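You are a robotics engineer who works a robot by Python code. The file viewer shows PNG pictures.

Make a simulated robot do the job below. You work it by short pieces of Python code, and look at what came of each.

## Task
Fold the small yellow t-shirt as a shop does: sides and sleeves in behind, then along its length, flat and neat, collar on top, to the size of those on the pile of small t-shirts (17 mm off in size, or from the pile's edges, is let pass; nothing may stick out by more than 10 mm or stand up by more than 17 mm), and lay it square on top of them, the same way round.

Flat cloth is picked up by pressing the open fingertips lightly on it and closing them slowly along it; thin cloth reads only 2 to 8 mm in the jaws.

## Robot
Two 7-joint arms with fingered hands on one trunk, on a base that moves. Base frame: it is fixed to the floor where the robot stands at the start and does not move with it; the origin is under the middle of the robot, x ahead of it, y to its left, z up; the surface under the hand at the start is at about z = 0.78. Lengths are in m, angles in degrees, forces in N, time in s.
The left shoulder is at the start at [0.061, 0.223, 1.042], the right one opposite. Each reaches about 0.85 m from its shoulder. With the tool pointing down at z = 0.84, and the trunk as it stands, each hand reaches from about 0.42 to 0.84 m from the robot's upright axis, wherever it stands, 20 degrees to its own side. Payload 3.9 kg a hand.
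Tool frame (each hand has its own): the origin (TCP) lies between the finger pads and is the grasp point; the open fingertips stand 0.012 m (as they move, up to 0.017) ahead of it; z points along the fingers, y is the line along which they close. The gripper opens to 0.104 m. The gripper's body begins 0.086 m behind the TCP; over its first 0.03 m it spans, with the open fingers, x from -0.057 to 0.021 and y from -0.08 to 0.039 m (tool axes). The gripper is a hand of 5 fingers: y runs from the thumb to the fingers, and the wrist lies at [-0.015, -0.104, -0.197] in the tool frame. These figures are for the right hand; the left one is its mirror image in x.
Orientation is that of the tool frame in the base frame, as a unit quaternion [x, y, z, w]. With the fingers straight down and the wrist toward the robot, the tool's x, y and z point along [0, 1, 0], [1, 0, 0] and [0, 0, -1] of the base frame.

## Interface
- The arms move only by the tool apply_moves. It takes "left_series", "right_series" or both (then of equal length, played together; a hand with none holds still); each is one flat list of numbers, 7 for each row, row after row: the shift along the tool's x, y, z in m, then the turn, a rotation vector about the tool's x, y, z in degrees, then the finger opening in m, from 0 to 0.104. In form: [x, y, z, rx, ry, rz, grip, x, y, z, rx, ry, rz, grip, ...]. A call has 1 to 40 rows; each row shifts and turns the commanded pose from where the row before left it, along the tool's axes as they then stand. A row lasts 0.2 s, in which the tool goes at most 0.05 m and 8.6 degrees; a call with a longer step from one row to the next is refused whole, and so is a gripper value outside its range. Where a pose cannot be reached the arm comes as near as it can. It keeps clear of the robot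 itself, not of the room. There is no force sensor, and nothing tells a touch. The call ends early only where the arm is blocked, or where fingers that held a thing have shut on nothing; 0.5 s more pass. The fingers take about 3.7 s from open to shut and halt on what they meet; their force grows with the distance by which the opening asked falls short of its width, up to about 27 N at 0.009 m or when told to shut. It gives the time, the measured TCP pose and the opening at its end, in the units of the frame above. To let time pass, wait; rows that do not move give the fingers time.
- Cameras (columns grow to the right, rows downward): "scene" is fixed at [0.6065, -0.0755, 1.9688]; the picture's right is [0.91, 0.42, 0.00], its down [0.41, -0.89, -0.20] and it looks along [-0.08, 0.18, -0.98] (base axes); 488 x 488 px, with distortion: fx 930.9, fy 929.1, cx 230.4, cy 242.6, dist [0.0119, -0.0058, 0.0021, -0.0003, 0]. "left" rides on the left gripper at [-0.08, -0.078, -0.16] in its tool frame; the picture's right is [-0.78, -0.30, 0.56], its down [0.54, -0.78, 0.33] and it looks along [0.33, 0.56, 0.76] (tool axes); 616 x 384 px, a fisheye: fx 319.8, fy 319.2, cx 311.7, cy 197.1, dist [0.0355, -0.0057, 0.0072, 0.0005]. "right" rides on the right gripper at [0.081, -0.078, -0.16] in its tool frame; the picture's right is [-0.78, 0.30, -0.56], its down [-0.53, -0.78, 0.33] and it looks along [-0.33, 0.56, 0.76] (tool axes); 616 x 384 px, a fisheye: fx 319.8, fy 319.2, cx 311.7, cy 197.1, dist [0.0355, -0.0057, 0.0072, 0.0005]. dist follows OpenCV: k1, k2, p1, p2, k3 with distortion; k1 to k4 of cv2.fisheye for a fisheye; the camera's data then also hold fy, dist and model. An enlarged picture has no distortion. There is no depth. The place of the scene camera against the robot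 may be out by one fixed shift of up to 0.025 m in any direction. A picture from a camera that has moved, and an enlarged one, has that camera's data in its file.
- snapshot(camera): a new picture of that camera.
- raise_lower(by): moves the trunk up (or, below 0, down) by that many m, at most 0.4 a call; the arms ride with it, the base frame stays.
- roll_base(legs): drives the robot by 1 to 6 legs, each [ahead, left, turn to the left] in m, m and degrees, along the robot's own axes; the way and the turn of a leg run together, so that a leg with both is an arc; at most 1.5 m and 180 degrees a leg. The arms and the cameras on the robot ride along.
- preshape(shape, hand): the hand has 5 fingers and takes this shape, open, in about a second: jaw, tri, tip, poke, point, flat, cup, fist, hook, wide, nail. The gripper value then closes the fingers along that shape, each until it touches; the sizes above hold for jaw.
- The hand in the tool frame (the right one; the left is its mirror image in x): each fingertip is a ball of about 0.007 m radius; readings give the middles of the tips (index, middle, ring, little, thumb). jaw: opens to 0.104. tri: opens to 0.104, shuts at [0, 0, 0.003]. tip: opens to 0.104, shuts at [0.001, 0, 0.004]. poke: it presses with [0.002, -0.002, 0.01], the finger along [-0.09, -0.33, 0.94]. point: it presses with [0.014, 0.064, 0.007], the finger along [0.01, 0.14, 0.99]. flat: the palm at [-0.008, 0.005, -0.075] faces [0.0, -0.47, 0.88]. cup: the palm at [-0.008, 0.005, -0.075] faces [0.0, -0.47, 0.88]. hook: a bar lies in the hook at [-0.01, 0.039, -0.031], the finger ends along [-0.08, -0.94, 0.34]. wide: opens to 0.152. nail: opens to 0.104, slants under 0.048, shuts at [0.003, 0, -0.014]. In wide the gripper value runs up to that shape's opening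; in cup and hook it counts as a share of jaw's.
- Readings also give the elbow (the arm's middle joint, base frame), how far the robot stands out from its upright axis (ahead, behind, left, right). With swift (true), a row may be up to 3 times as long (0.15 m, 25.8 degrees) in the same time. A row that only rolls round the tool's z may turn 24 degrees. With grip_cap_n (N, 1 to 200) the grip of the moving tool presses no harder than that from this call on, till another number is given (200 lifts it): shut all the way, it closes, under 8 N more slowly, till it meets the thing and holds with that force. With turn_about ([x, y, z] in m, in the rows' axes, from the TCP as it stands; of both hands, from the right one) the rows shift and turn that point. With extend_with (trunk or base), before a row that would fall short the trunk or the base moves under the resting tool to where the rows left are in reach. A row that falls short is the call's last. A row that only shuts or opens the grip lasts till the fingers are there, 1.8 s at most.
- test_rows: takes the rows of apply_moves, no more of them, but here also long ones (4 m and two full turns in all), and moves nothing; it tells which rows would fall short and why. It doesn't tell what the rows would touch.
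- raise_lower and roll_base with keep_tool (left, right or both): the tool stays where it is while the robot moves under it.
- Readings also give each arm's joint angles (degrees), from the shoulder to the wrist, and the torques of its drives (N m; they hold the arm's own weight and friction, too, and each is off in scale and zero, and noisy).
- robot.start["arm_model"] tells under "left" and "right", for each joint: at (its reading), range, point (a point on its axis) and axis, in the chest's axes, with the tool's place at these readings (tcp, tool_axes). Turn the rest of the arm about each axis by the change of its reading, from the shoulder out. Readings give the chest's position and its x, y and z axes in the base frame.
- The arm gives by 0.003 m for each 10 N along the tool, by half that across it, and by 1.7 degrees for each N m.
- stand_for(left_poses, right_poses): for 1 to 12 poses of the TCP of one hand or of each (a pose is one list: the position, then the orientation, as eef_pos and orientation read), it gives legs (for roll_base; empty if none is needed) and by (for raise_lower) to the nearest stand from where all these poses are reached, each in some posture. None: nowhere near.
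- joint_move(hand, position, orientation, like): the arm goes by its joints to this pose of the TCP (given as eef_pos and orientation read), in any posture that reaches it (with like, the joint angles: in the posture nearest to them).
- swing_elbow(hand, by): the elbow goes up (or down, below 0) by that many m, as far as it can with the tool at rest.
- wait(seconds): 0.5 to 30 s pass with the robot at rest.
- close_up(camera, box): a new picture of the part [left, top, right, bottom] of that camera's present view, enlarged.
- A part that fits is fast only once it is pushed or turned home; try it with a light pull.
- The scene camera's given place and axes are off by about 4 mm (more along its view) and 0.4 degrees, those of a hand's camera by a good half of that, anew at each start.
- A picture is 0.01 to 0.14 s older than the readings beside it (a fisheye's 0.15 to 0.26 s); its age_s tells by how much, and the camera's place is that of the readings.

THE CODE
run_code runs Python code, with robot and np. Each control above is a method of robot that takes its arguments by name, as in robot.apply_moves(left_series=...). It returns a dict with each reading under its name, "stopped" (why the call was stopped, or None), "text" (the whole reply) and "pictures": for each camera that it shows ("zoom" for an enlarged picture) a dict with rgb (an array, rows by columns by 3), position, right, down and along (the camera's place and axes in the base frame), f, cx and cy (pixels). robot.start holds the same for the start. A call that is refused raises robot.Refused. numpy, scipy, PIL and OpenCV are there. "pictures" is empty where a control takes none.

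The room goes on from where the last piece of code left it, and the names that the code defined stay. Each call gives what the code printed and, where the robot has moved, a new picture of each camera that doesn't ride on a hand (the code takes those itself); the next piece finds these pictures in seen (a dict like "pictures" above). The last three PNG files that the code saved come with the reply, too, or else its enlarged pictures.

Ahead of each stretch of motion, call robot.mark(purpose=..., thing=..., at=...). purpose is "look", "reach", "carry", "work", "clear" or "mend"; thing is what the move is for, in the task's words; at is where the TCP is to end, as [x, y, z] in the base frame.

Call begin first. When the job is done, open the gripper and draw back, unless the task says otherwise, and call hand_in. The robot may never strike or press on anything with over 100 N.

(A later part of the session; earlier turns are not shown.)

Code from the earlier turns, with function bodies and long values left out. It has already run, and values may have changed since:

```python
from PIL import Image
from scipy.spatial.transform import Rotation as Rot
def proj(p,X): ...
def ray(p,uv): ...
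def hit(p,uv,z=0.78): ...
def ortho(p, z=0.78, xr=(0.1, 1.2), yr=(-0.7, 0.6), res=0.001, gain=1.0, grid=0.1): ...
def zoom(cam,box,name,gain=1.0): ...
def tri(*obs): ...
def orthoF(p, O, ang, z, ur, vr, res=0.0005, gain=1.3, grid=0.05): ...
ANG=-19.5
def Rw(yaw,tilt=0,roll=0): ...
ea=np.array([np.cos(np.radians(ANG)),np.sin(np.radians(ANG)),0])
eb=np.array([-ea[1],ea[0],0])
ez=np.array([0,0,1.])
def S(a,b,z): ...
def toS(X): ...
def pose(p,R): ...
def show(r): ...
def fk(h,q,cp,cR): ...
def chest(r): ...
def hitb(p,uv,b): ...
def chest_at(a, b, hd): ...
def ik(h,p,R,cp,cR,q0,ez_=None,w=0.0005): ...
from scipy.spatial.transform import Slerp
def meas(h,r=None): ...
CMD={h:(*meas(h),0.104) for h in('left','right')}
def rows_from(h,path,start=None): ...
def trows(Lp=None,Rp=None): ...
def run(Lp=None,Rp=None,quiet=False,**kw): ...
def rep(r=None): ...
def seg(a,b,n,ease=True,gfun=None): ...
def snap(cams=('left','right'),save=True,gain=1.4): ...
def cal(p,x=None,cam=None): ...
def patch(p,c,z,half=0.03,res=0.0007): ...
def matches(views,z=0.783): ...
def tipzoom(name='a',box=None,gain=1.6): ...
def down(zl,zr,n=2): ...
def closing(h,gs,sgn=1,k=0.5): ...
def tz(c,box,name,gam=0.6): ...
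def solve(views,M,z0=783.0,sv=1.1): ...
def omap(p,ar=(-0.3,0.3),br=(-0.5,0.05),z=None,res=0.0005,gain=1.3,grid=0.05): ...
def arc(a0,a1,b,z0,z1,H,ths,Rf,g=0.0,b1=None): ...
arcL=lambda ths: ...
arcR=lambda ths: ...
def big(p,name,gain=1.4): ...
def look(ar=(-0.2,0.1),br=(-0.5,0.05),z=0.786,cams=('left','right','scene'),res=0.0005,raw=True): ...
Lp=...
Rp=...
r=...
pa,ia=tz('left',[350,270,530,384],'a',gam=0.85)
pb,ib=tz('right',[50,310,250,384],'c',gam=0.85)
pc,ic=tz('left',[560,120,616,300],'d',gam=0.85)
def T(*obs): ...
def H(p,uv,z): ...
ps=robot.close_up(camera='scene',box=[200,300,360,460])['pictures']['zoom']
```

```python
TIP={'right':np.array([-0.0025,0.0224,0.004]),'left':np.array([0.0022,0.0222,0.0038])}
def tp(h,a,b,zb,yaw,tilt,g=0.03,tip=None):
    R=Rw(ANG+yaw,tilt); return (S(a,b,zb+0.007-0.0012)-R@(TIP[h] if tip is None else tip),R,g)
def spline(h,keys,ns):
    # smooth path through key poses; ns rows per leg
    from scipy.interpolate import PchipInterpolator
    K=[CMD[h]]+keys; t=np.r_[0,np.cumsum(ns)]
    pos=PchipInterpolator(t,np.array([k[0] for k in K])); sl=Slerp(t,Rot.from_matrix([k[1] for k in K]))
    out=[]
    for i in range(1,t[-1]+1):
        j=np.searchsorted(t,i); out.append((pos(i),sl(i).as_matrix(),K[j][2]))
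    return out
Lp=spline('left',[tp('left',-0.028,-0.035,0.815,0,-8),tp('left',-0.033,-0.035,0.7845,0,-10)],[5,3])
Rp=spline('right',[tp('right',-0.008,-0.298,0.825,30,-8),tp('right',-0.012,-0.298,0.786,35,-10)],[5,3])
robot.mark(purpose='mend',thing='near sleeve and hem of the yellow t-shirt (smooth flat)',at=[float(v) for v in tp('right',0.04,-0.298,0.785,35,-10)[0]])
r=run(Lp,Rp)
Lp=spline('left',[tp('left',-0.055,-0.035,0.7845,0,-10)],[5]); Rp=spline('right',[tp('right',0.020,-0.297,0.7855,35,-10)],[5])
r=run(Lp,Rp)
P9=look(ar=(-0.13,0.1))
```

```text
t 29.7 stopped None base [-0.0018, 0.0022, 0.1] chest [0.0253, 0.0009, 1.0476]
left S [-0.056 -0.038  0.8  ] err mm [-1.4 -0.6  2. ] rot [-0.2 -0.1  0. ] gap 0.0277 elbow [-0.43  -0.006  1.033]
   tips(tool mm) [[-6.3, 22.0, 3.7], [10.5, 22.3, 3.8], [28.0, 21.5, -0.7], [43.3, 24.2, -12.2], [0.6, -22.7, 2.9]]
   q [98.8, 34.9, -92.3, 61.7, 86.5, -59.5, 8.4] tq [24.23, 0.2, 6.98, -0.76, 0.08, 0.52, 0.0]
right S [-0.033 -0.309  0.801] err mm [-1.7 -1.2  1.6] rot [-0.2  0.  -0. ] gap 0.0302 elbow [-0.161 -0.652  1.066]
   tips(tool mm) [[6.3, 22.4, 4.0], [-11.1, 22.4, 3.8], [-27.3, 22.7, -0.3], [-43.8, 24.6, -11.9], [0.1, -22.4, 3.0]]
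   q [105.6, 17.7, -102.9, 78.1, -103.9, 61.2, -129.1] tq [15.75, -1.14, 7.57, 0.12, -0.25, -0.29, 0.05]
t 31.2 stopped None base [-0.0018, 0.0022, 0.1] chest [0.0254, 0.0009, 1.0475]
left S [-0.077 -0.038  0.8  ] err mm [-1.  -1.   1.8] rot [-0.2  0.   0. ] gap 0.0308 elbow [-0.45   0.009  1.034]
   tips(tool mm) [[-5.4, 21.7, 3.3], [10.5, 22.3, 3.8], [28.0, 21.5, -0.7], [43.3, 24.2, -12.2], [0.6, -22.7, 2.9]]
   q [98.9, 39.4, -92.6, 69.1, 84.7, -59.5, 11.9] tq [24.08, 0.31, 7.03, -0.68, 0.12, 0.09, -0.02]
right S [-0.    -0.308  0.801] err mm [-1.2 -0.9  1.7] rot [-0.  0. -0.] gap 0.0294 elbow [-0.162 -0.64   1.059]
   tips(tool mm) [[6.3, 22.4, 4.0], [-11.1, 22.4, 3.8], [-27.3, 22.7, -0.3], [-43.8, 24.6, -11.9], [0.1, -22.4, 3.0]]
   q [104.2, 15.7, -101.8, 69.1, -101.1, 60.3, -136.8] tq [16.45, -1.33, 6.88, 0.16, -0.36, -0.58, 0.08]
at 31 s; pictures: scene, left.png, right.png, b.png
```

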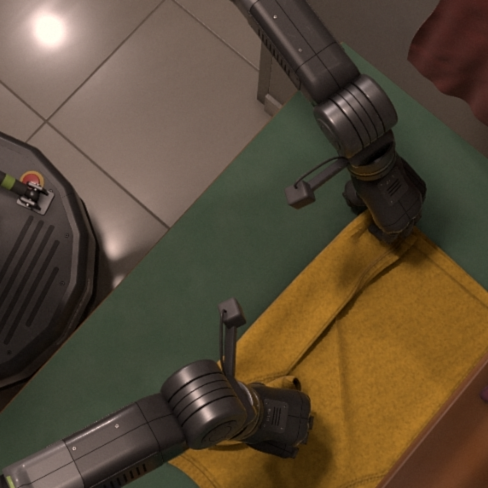

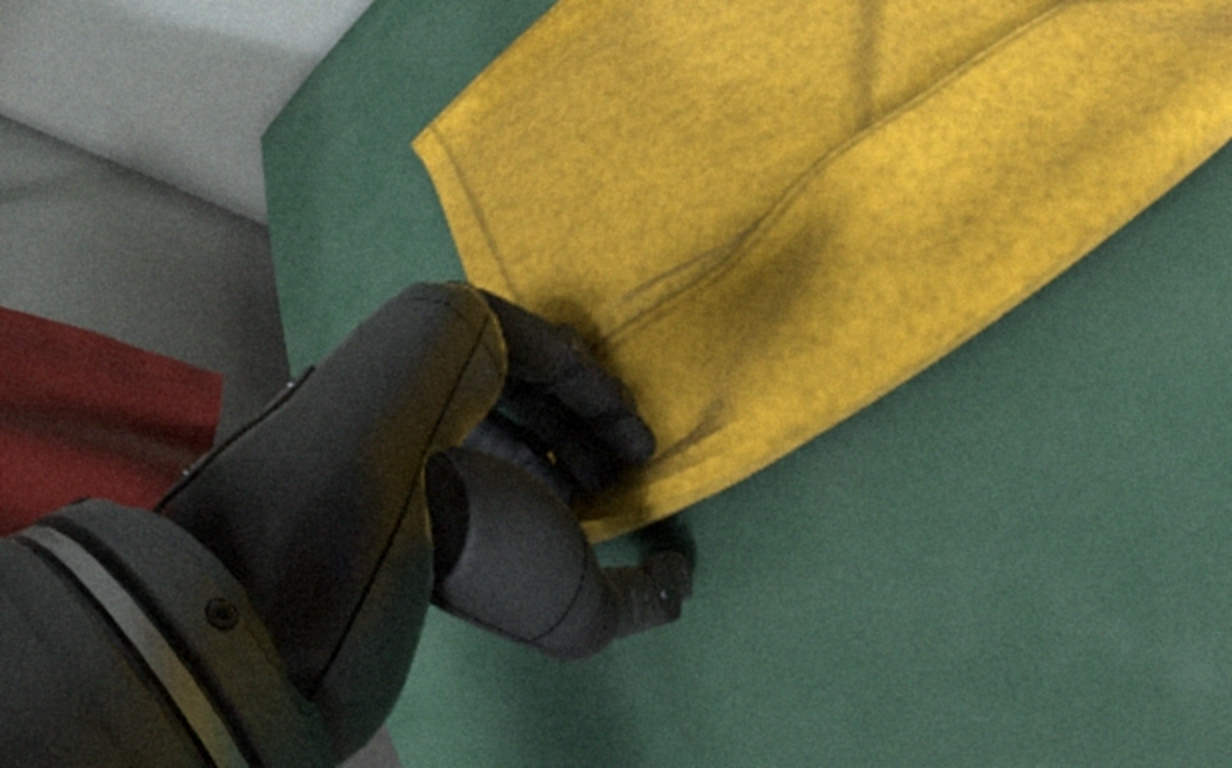

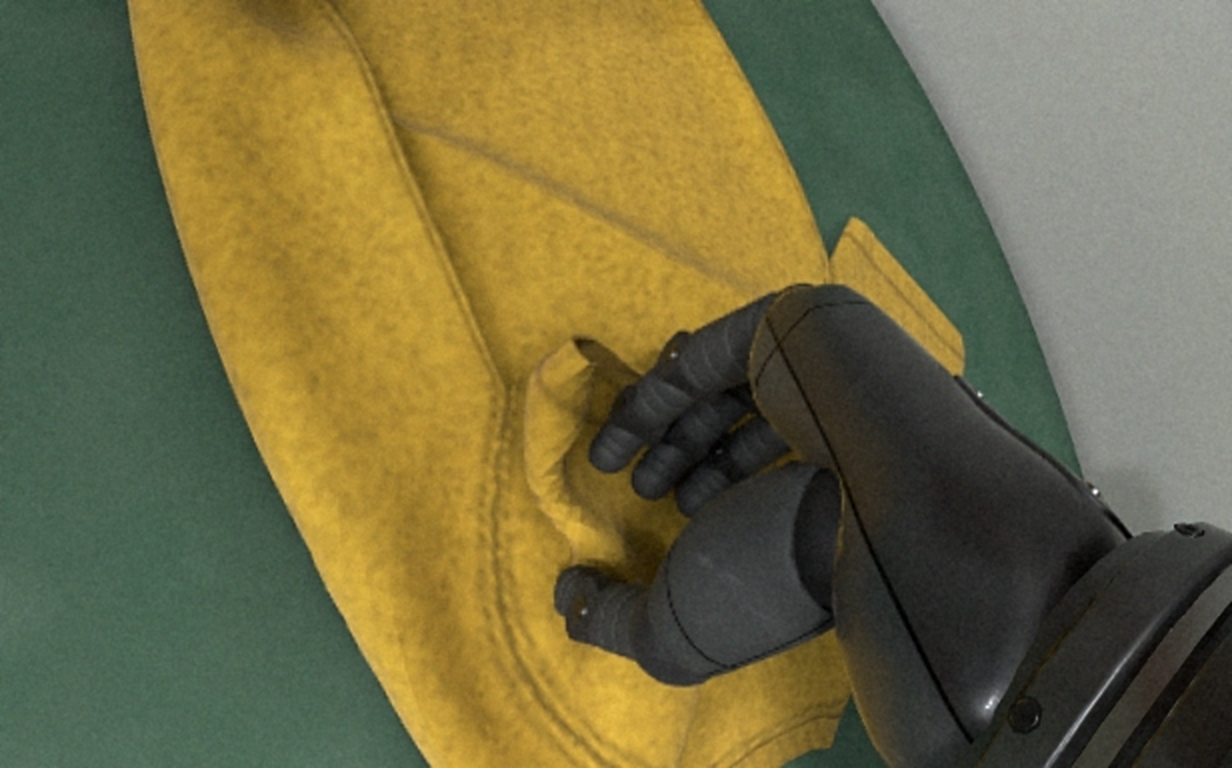

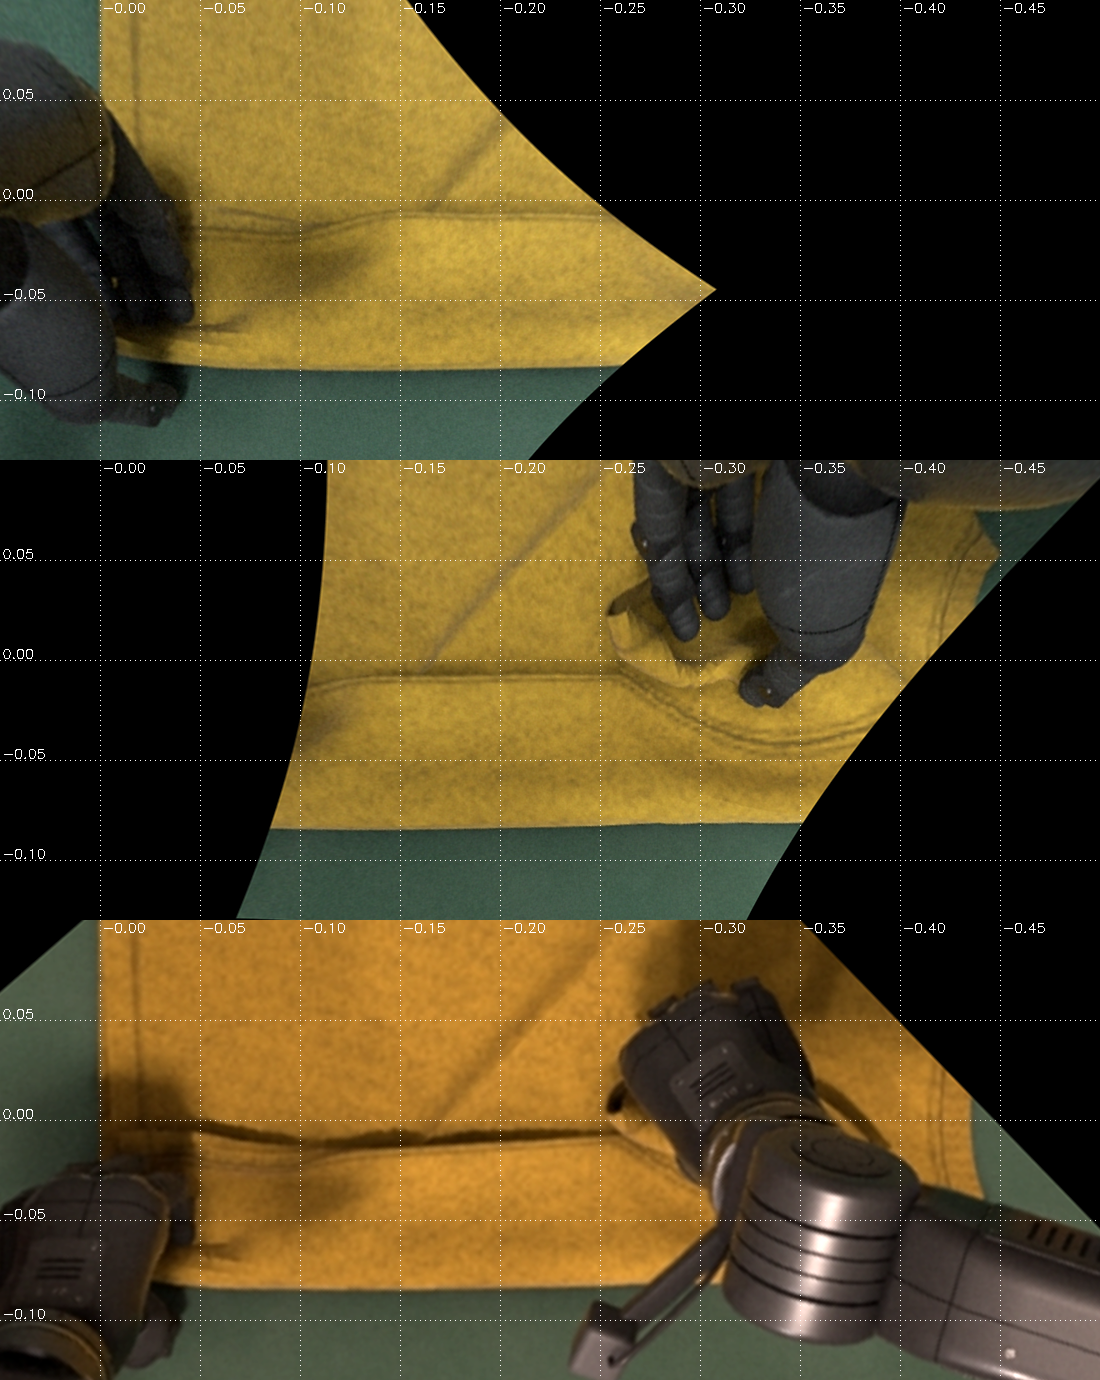

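```python
pb,ib=tz('right',[230,140,400,310],'a',gam=0.8)
pa,ia=tz('left',[270,130,440,300],'c',gam=0.8)
pc,ic=tz('left',[530,0,616,130],'d',gam=0.85)
```

```text
at 31 s; pictures: a.png, c.png, d.png
```

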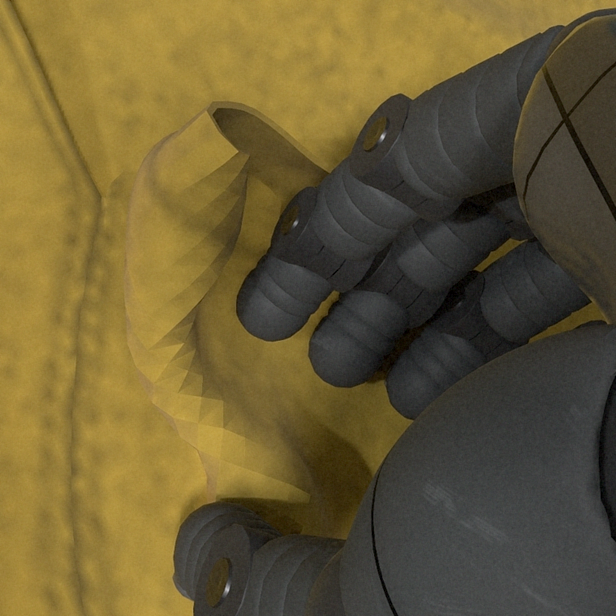

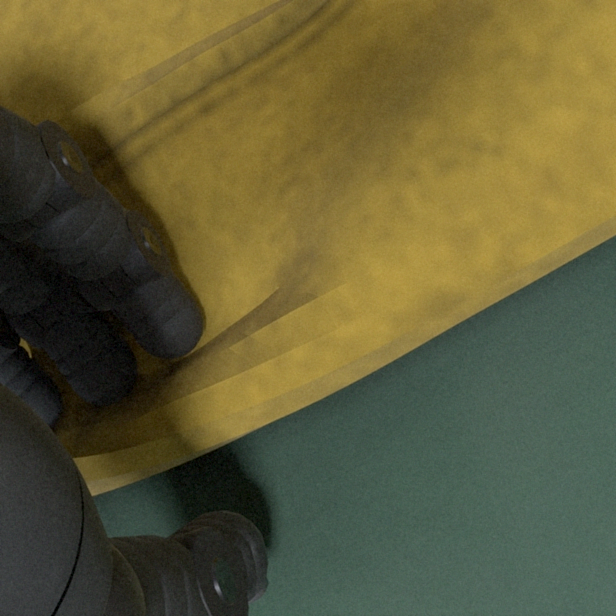

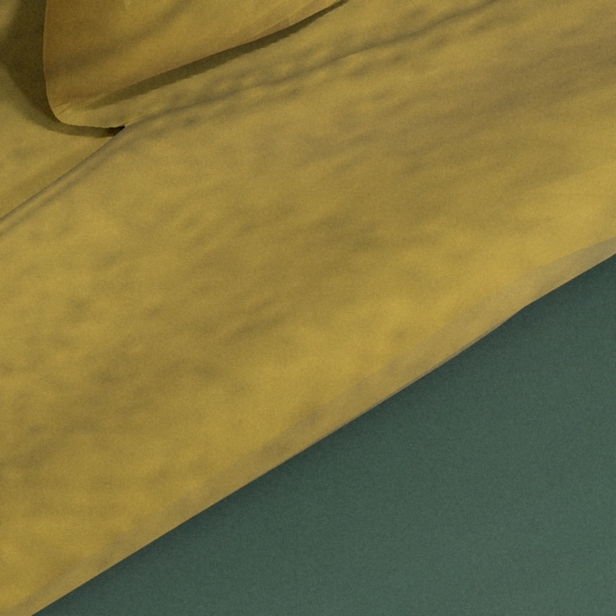

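```python
def spread(h,thumb,zb,yaw,tilt,g):
    sg=1 if h=='right' else -1
    return tp(h,thumb[0],thumb[1],zb,yaw,tilt,g,tip=np.array([0,-(g/2+0.0076),0.0025]))
Rp=spline('right',[tp('right',0.020,-0.297,0.7855,15,-8),spread('right',(-0.0235,-0.306),0.7835,15,2)],[3,3]) if False else None
Rp=spline('right',[tp('right',0.020,-0.297,0.7855,17,-7),spread('right',(-0.0235,-0.306),0.7835,15,2,0.03)],[3,3])
Rp+=[spread('right',(-0.0235-0.2*(g-0.03),-0.306),0.7835,15,2,g) for g in (0.035,0.04,0.045,0.05,0.055,0.06,0.065)]
Lp=spline('left',[tp('left',-0.066,-0.035,0.7845,0,-10),tp('left',-0.066,-0.035,0.795,0,-10),tp('left',-0.05,-0.035,0.86,0,-4)],[4,3,6])
r=run(Lp,Rp)
P9=look(ar=(-0.13,0.1))
```

```text
t 35.2 stopped None base [-0.0018, 0.0022, 0.1] chest [0.0245, 0.0012, 1.0486]
left S [-0.072 -0.039  0.871] err mm [-0.1 -1.6  0.3] rot [ 0.1 -0.2  0.1] gap 0.03 elbow [-0.464  0.018  1.059]
   tips(tool mm) [[-5.8, 22.3, 4.1], [10.5, 22.3, 3.8], [28.0, 21.5, -0.7], [43.3, 24.2, -12.2], [0.6, -22.7, 2.9]]
   q [104.1, 42.1, -89.8, 73.4, 84.8, -61.2, 13.4] tq [25.39, 0.29, 8.81, -0.08, -0.13, 0.88, 0.06]
right S [ 0.006 -0.296  0.796] err mm [-2.  -0.2  3. ] rot [ 0.1  0.1 -0. ] gap 0.0417 elbow [-0.165 -0.628  1.067]
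   tips(tool mm) [[4.8, 28.4, 3.8], [-11.6, 27.1, 4.7], [-26.9, 23.6, 0.8], [-43.3, 26.6, -12.2], [0.5, -27.5, 3.0]]
   q [105.7, 13.4, -108.0, 77.0, -121.0, 63.1, -99.0] tq [15.31, -1.01, 6.11, -0.6, -0.37, -0.09, 0.06]
at 36 s; pictures: scene, left.png, right.png, b.png
```

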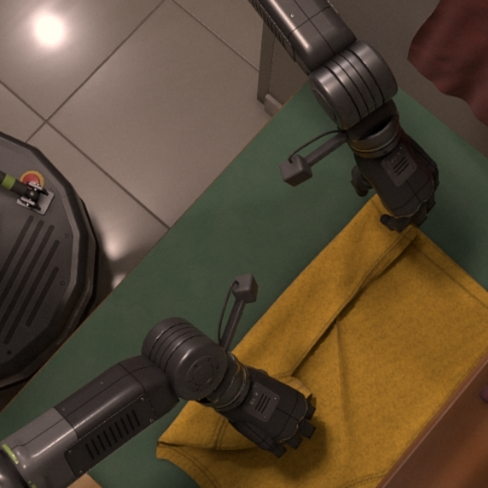

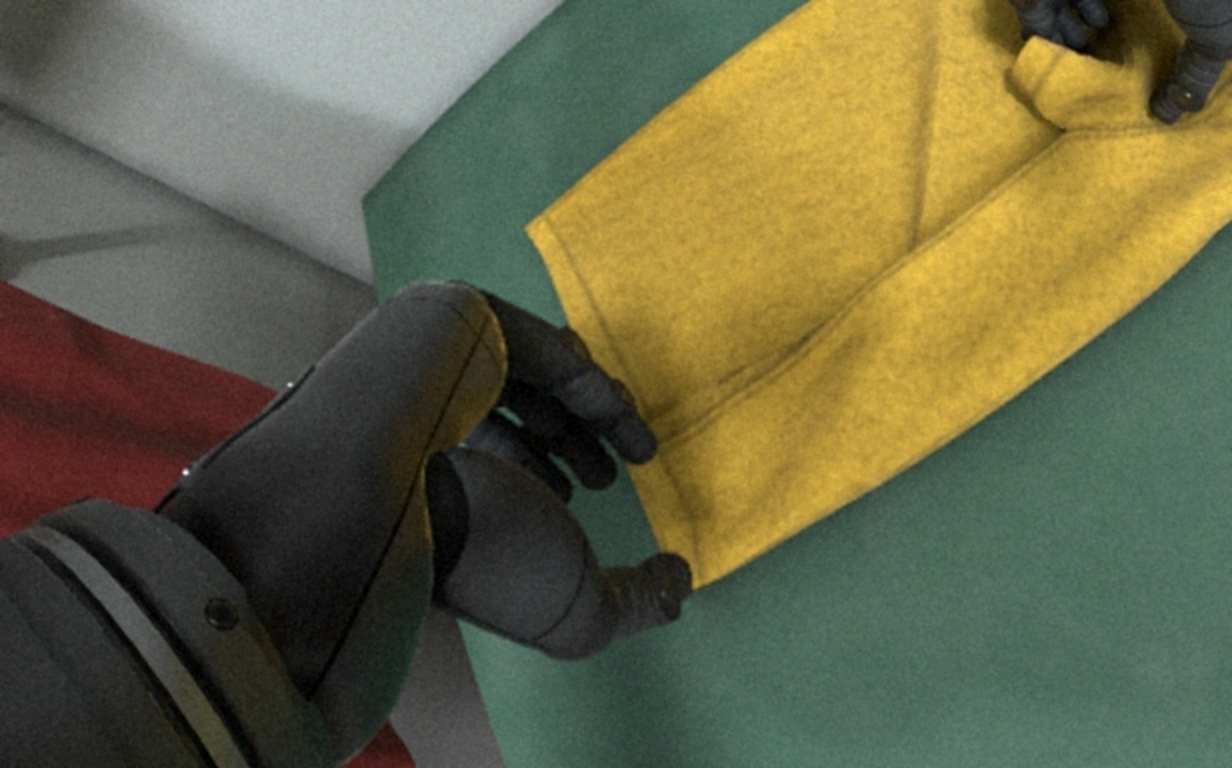

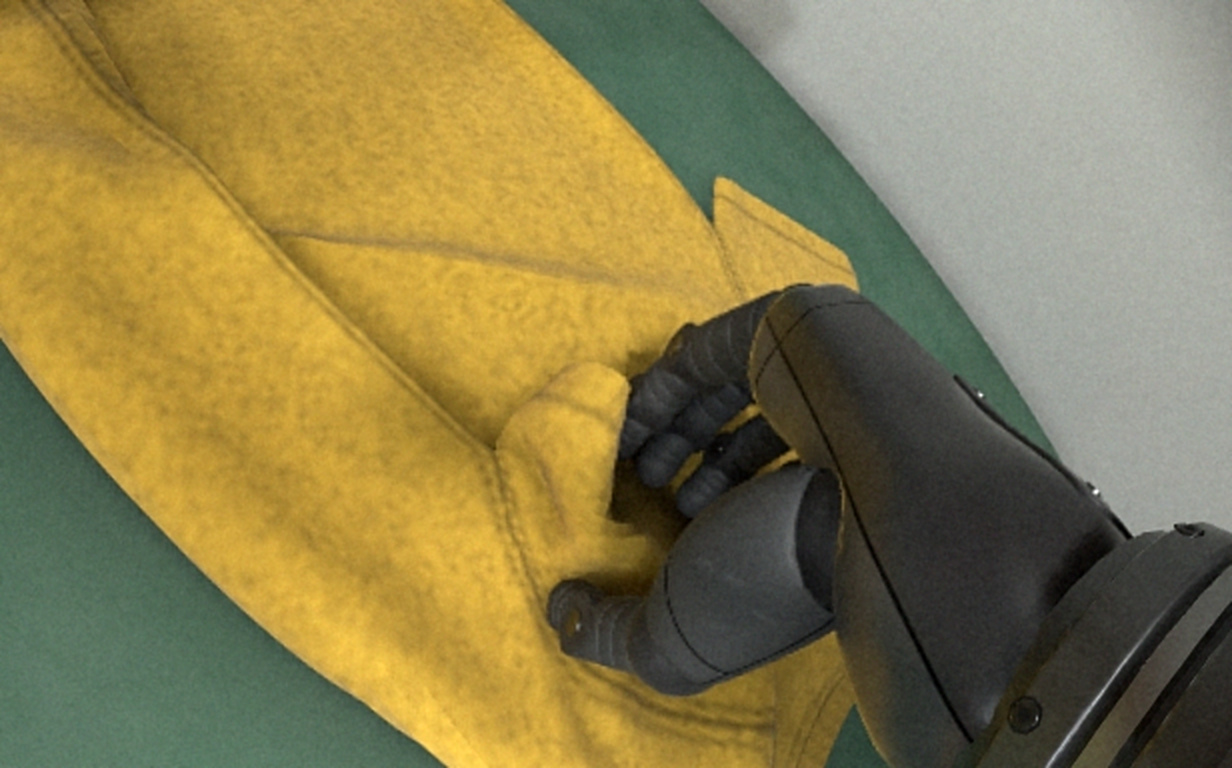

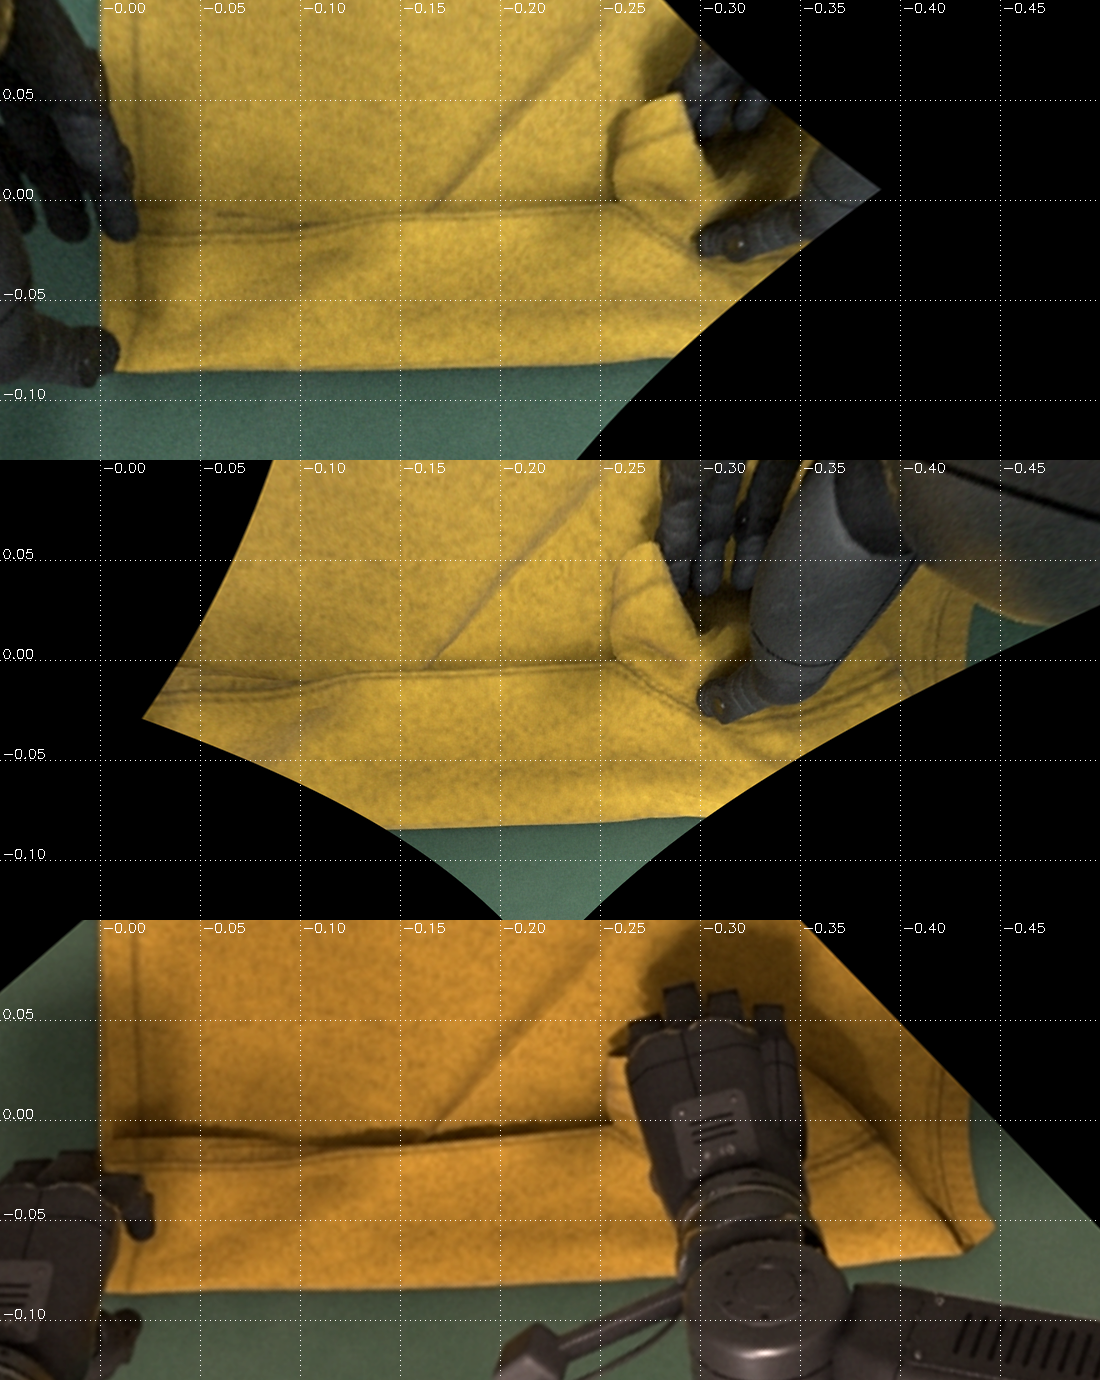

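```python
p,R,g=CMD['right']
Rp=spline('right',[(p-0.022*ea-0.003*eb,R,g)],[6])
r=run(None,Rp)
P9=look(ar=(-0.13,0.1))
```

```text
t 37.4 stopped None base [-0.0018, 0.0022, 0.1] chest [0.0249, 0.0011, 1.0485]
left S [-0.072 -0.039  0.871] err mm [ 0.  -1.4  0.3] rot [ 0.1 -0.2  0.1] gap 0.03 elbow [-0.464  0.018  1.059]
   tips(tool mm) [[-5.8, 22.3, 4.1], [10.5, 22.3, 3.8], [28.0, 21.5, -0.7], [43.3, 24.2, -12.2], [0.6, -22.7, 2.9]]
   q [104.1, 42.2, -89.8, 73.5, 84.8, -61.2, 13.4] tq [25.31, -0.67, 9.03, -0.52, -0.07, 0.79, 0.02]
right S [-0.014 -0.299  0.796] err mm [-0.4 -0.8  2.8] rot [-0.3  0.1 -0. ] gap 0.0344 elbow [-0.164 -0.635  1.07 ]
   tips(tool mm) [[6.2, 24.8, 4.2], [-10.6, 23.4, 4.0], [-27.1, 19.2, -0.3], [-42.1, 20.7, -11.4], [0.1, -22.9, 3.0]]
   q [106.4, 14.5, -108.3, 82.6, -122.7, 65.4, -94.7] tq [14.44, -1.41, 6.56, 0.54, -0.1, -0.08, 0.01]
at 38 s; pictures: scene, left.png, right.png, b.png
```

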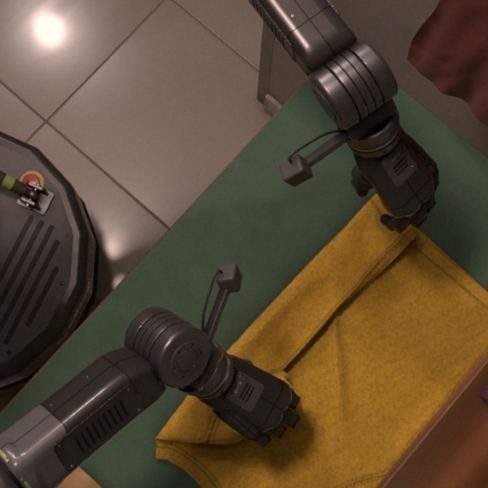

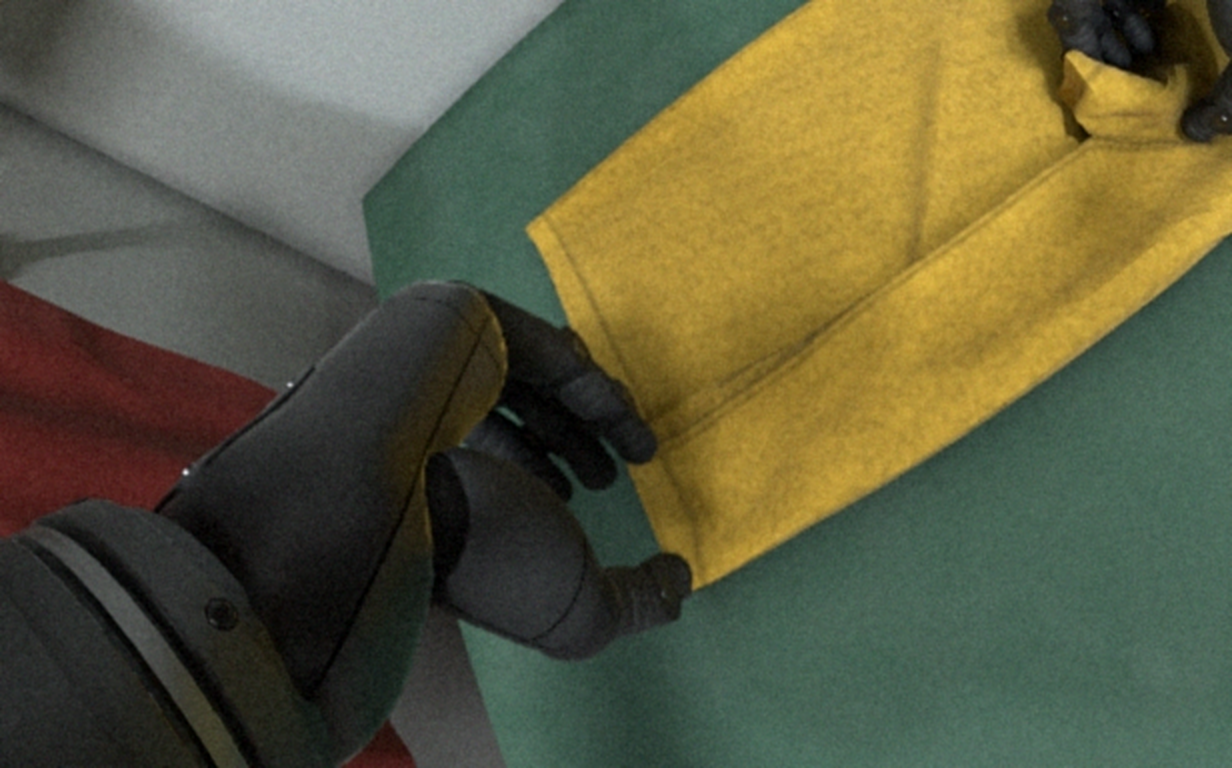

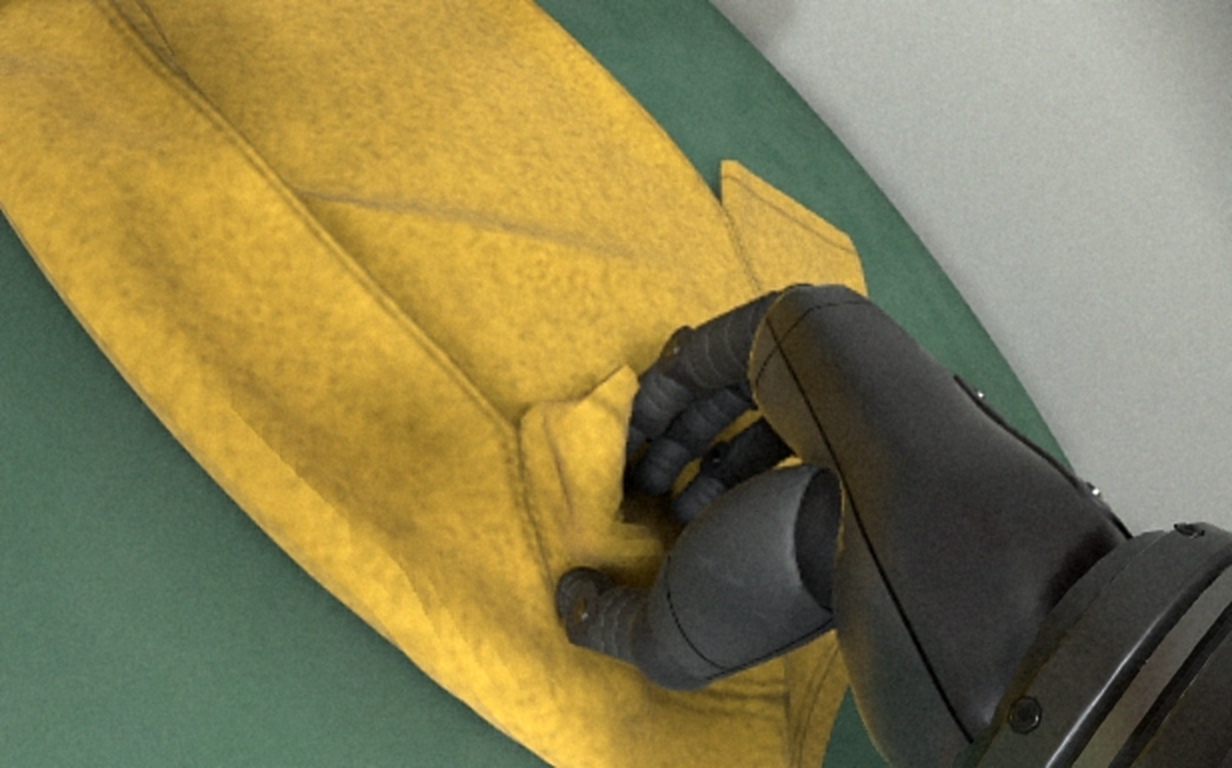

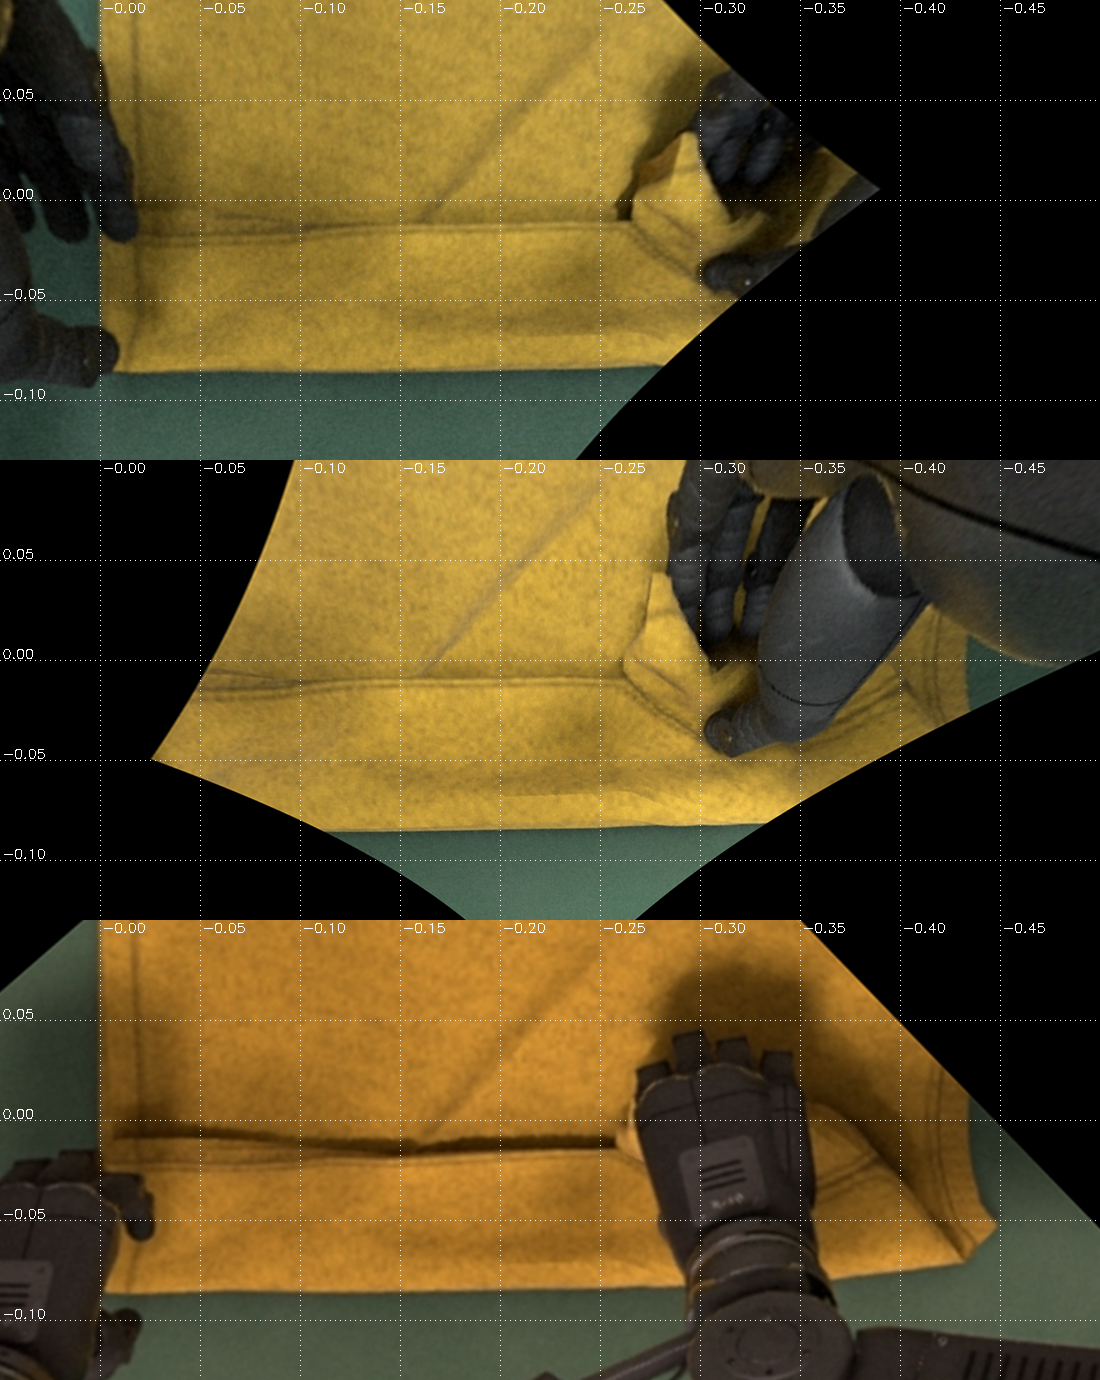

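```python
p,R,g=CMD['right']
Rp=spline('right',[(p+0.004*ea+0.012*ez,R,0.032),(p+0.008*ea-0.01*eb+0.04*ez,R,0.03),(S(-0.035,-0.385,0.865),Rw(ANG,-6),0.03)],[2,2,5])
r=run(None,Rp,grip_cap_n=200)
P9=look(ar=(-0.13,0.1))
```

```text
t 40.0 stopped None base [-0.0018, 0.0022, 0.1] chest [0.025, 0.0009, 1.0485]
left S [-0.072 -0.039  0.871] err mm [ 0.2 -1.4  0.1] rot [ 0.1 -0.2  0.1] gap 0.03 elbow [-0.464  0.018  1.059]
   tips(tool mm) [[-5.8, 22.3, 4.1], [10.5, 22.3, 3.8], [28.0, 21.5, -0.7], [43.3, 24.2, -12.2], [0.6, -22.7, 2.9]]
   q [104.1, 42.2, -89.8, 73.4, 84.8, -61.2, 13.4] tq [25.99, -0.25, 9.05, -0.08, -0.08, 0.84, 0.05]
right S [-0.037 -0.386  0.865] err mm [-2.4 -0.5  0.4] rot [0.  0.2 0.2] gap 0.0286 elbow [-0.168 -0.7    1.114]
   tips(tool mm) [[6.2, 21.8, 4.2], [-11.3, 21.8, 3.6], [-27.2, 21.9, -0.8], [-42.7, 23.8, -12.0], [0.0, -23.0, 3.1]]
   q [114.8, 25.6, -104.0, 93.9, -108.9, 80.4, -89.4] tq [14.62, -2.0, 7.83, -0.56, -0.41, 0.04, 0.01]
at 40 s; pictures: scene, left.png, right.png, b.png
```

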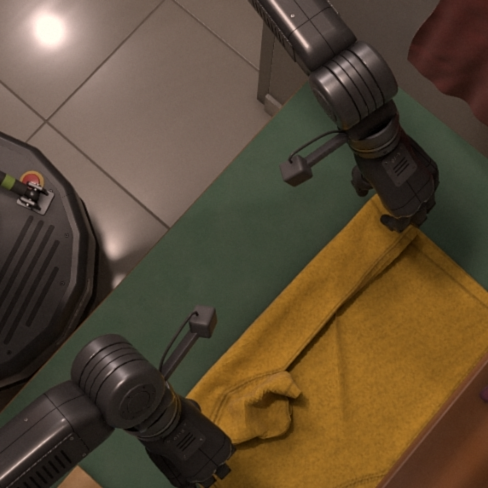

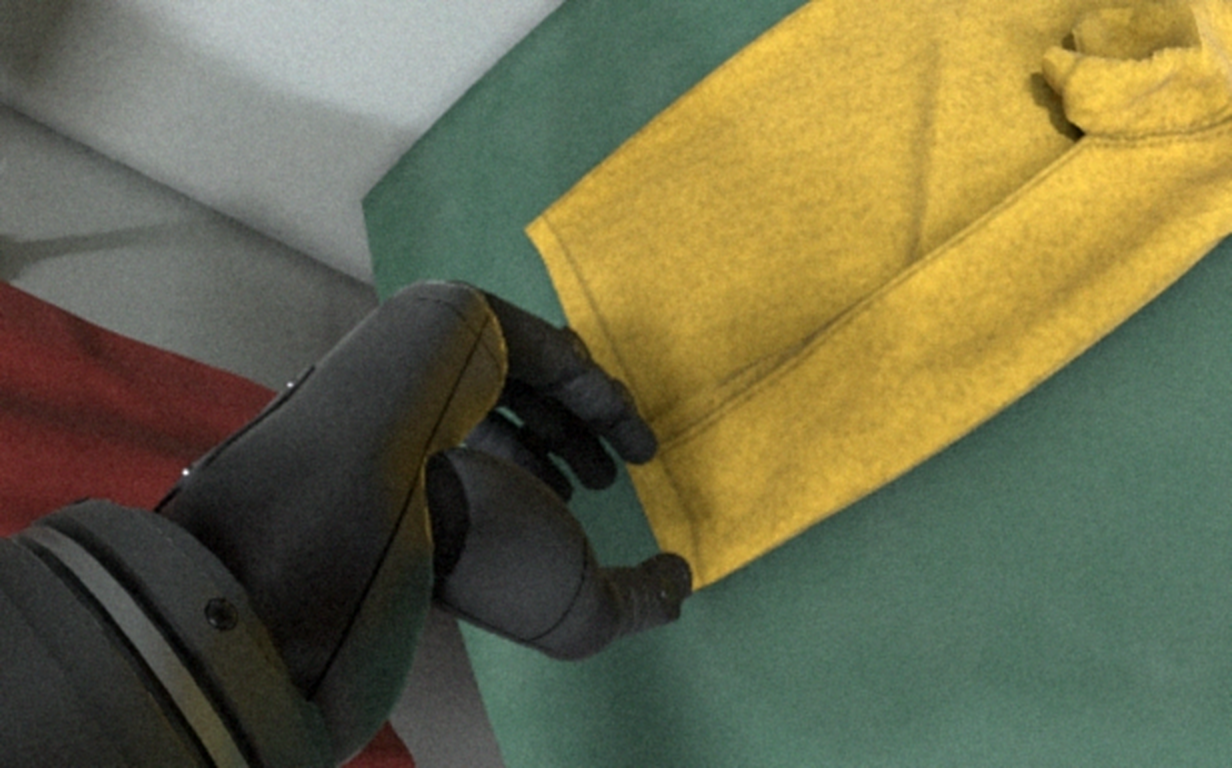

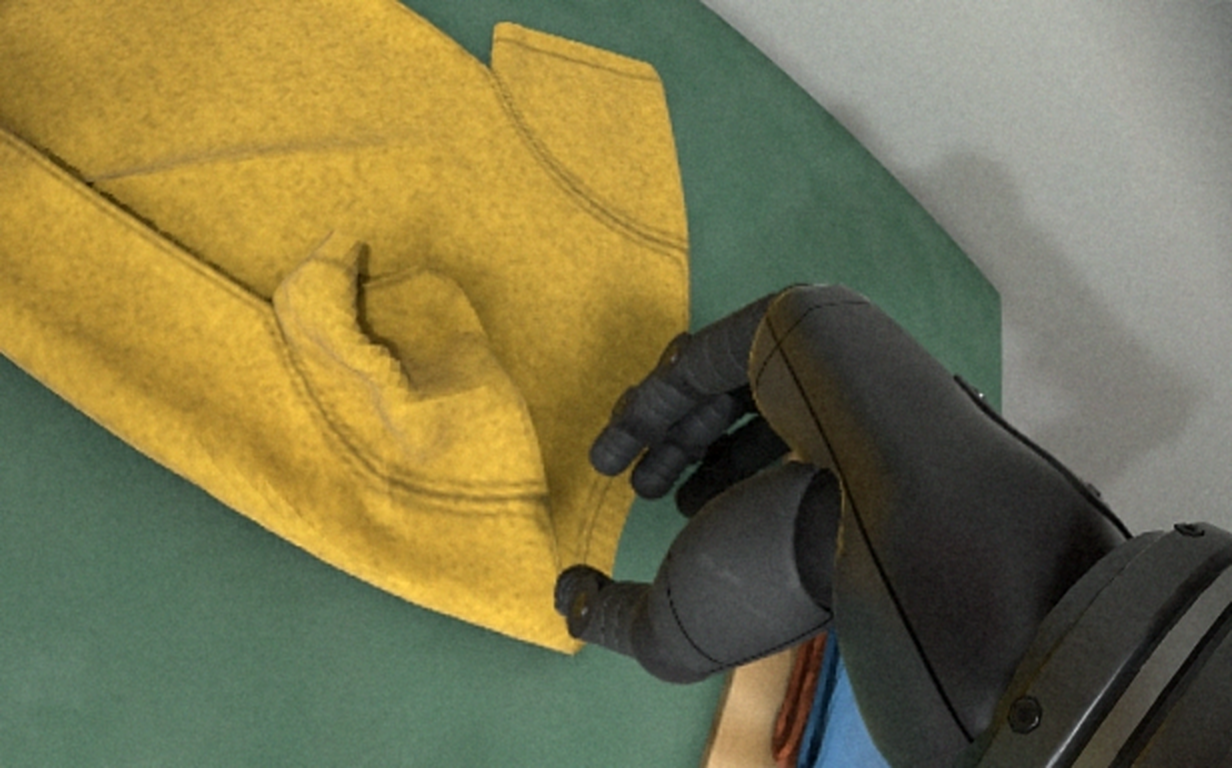

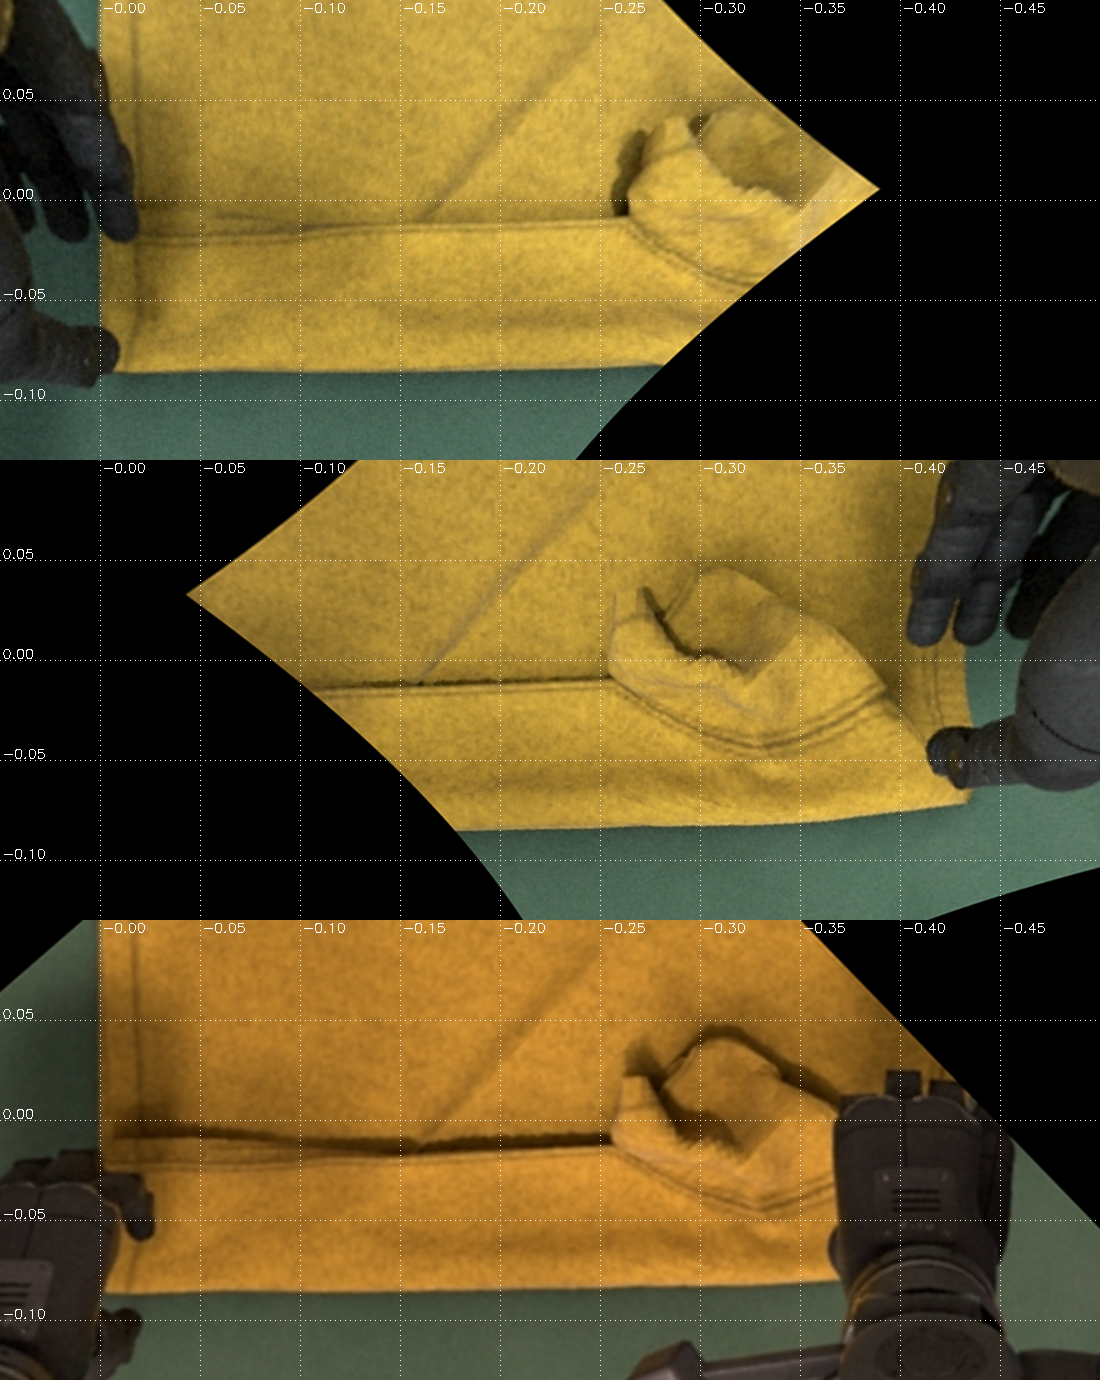

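```python
pb,ib=tz('right',[125,100,285,260],'a',gam=0.85)
pc,ic=tz('left',[515,0,616,90],'c',gam=0.85)
ps=robot.close_up(camera='scene',box=[205,355,315,465])['pictures']['zoom']; Image.fromarray(np.clip(ps['rgb']*1.5,0,255).astype(np.uint8)).save('d.png')
```

```text
at 40 s; pictures: a.png, c.png, d.png
```

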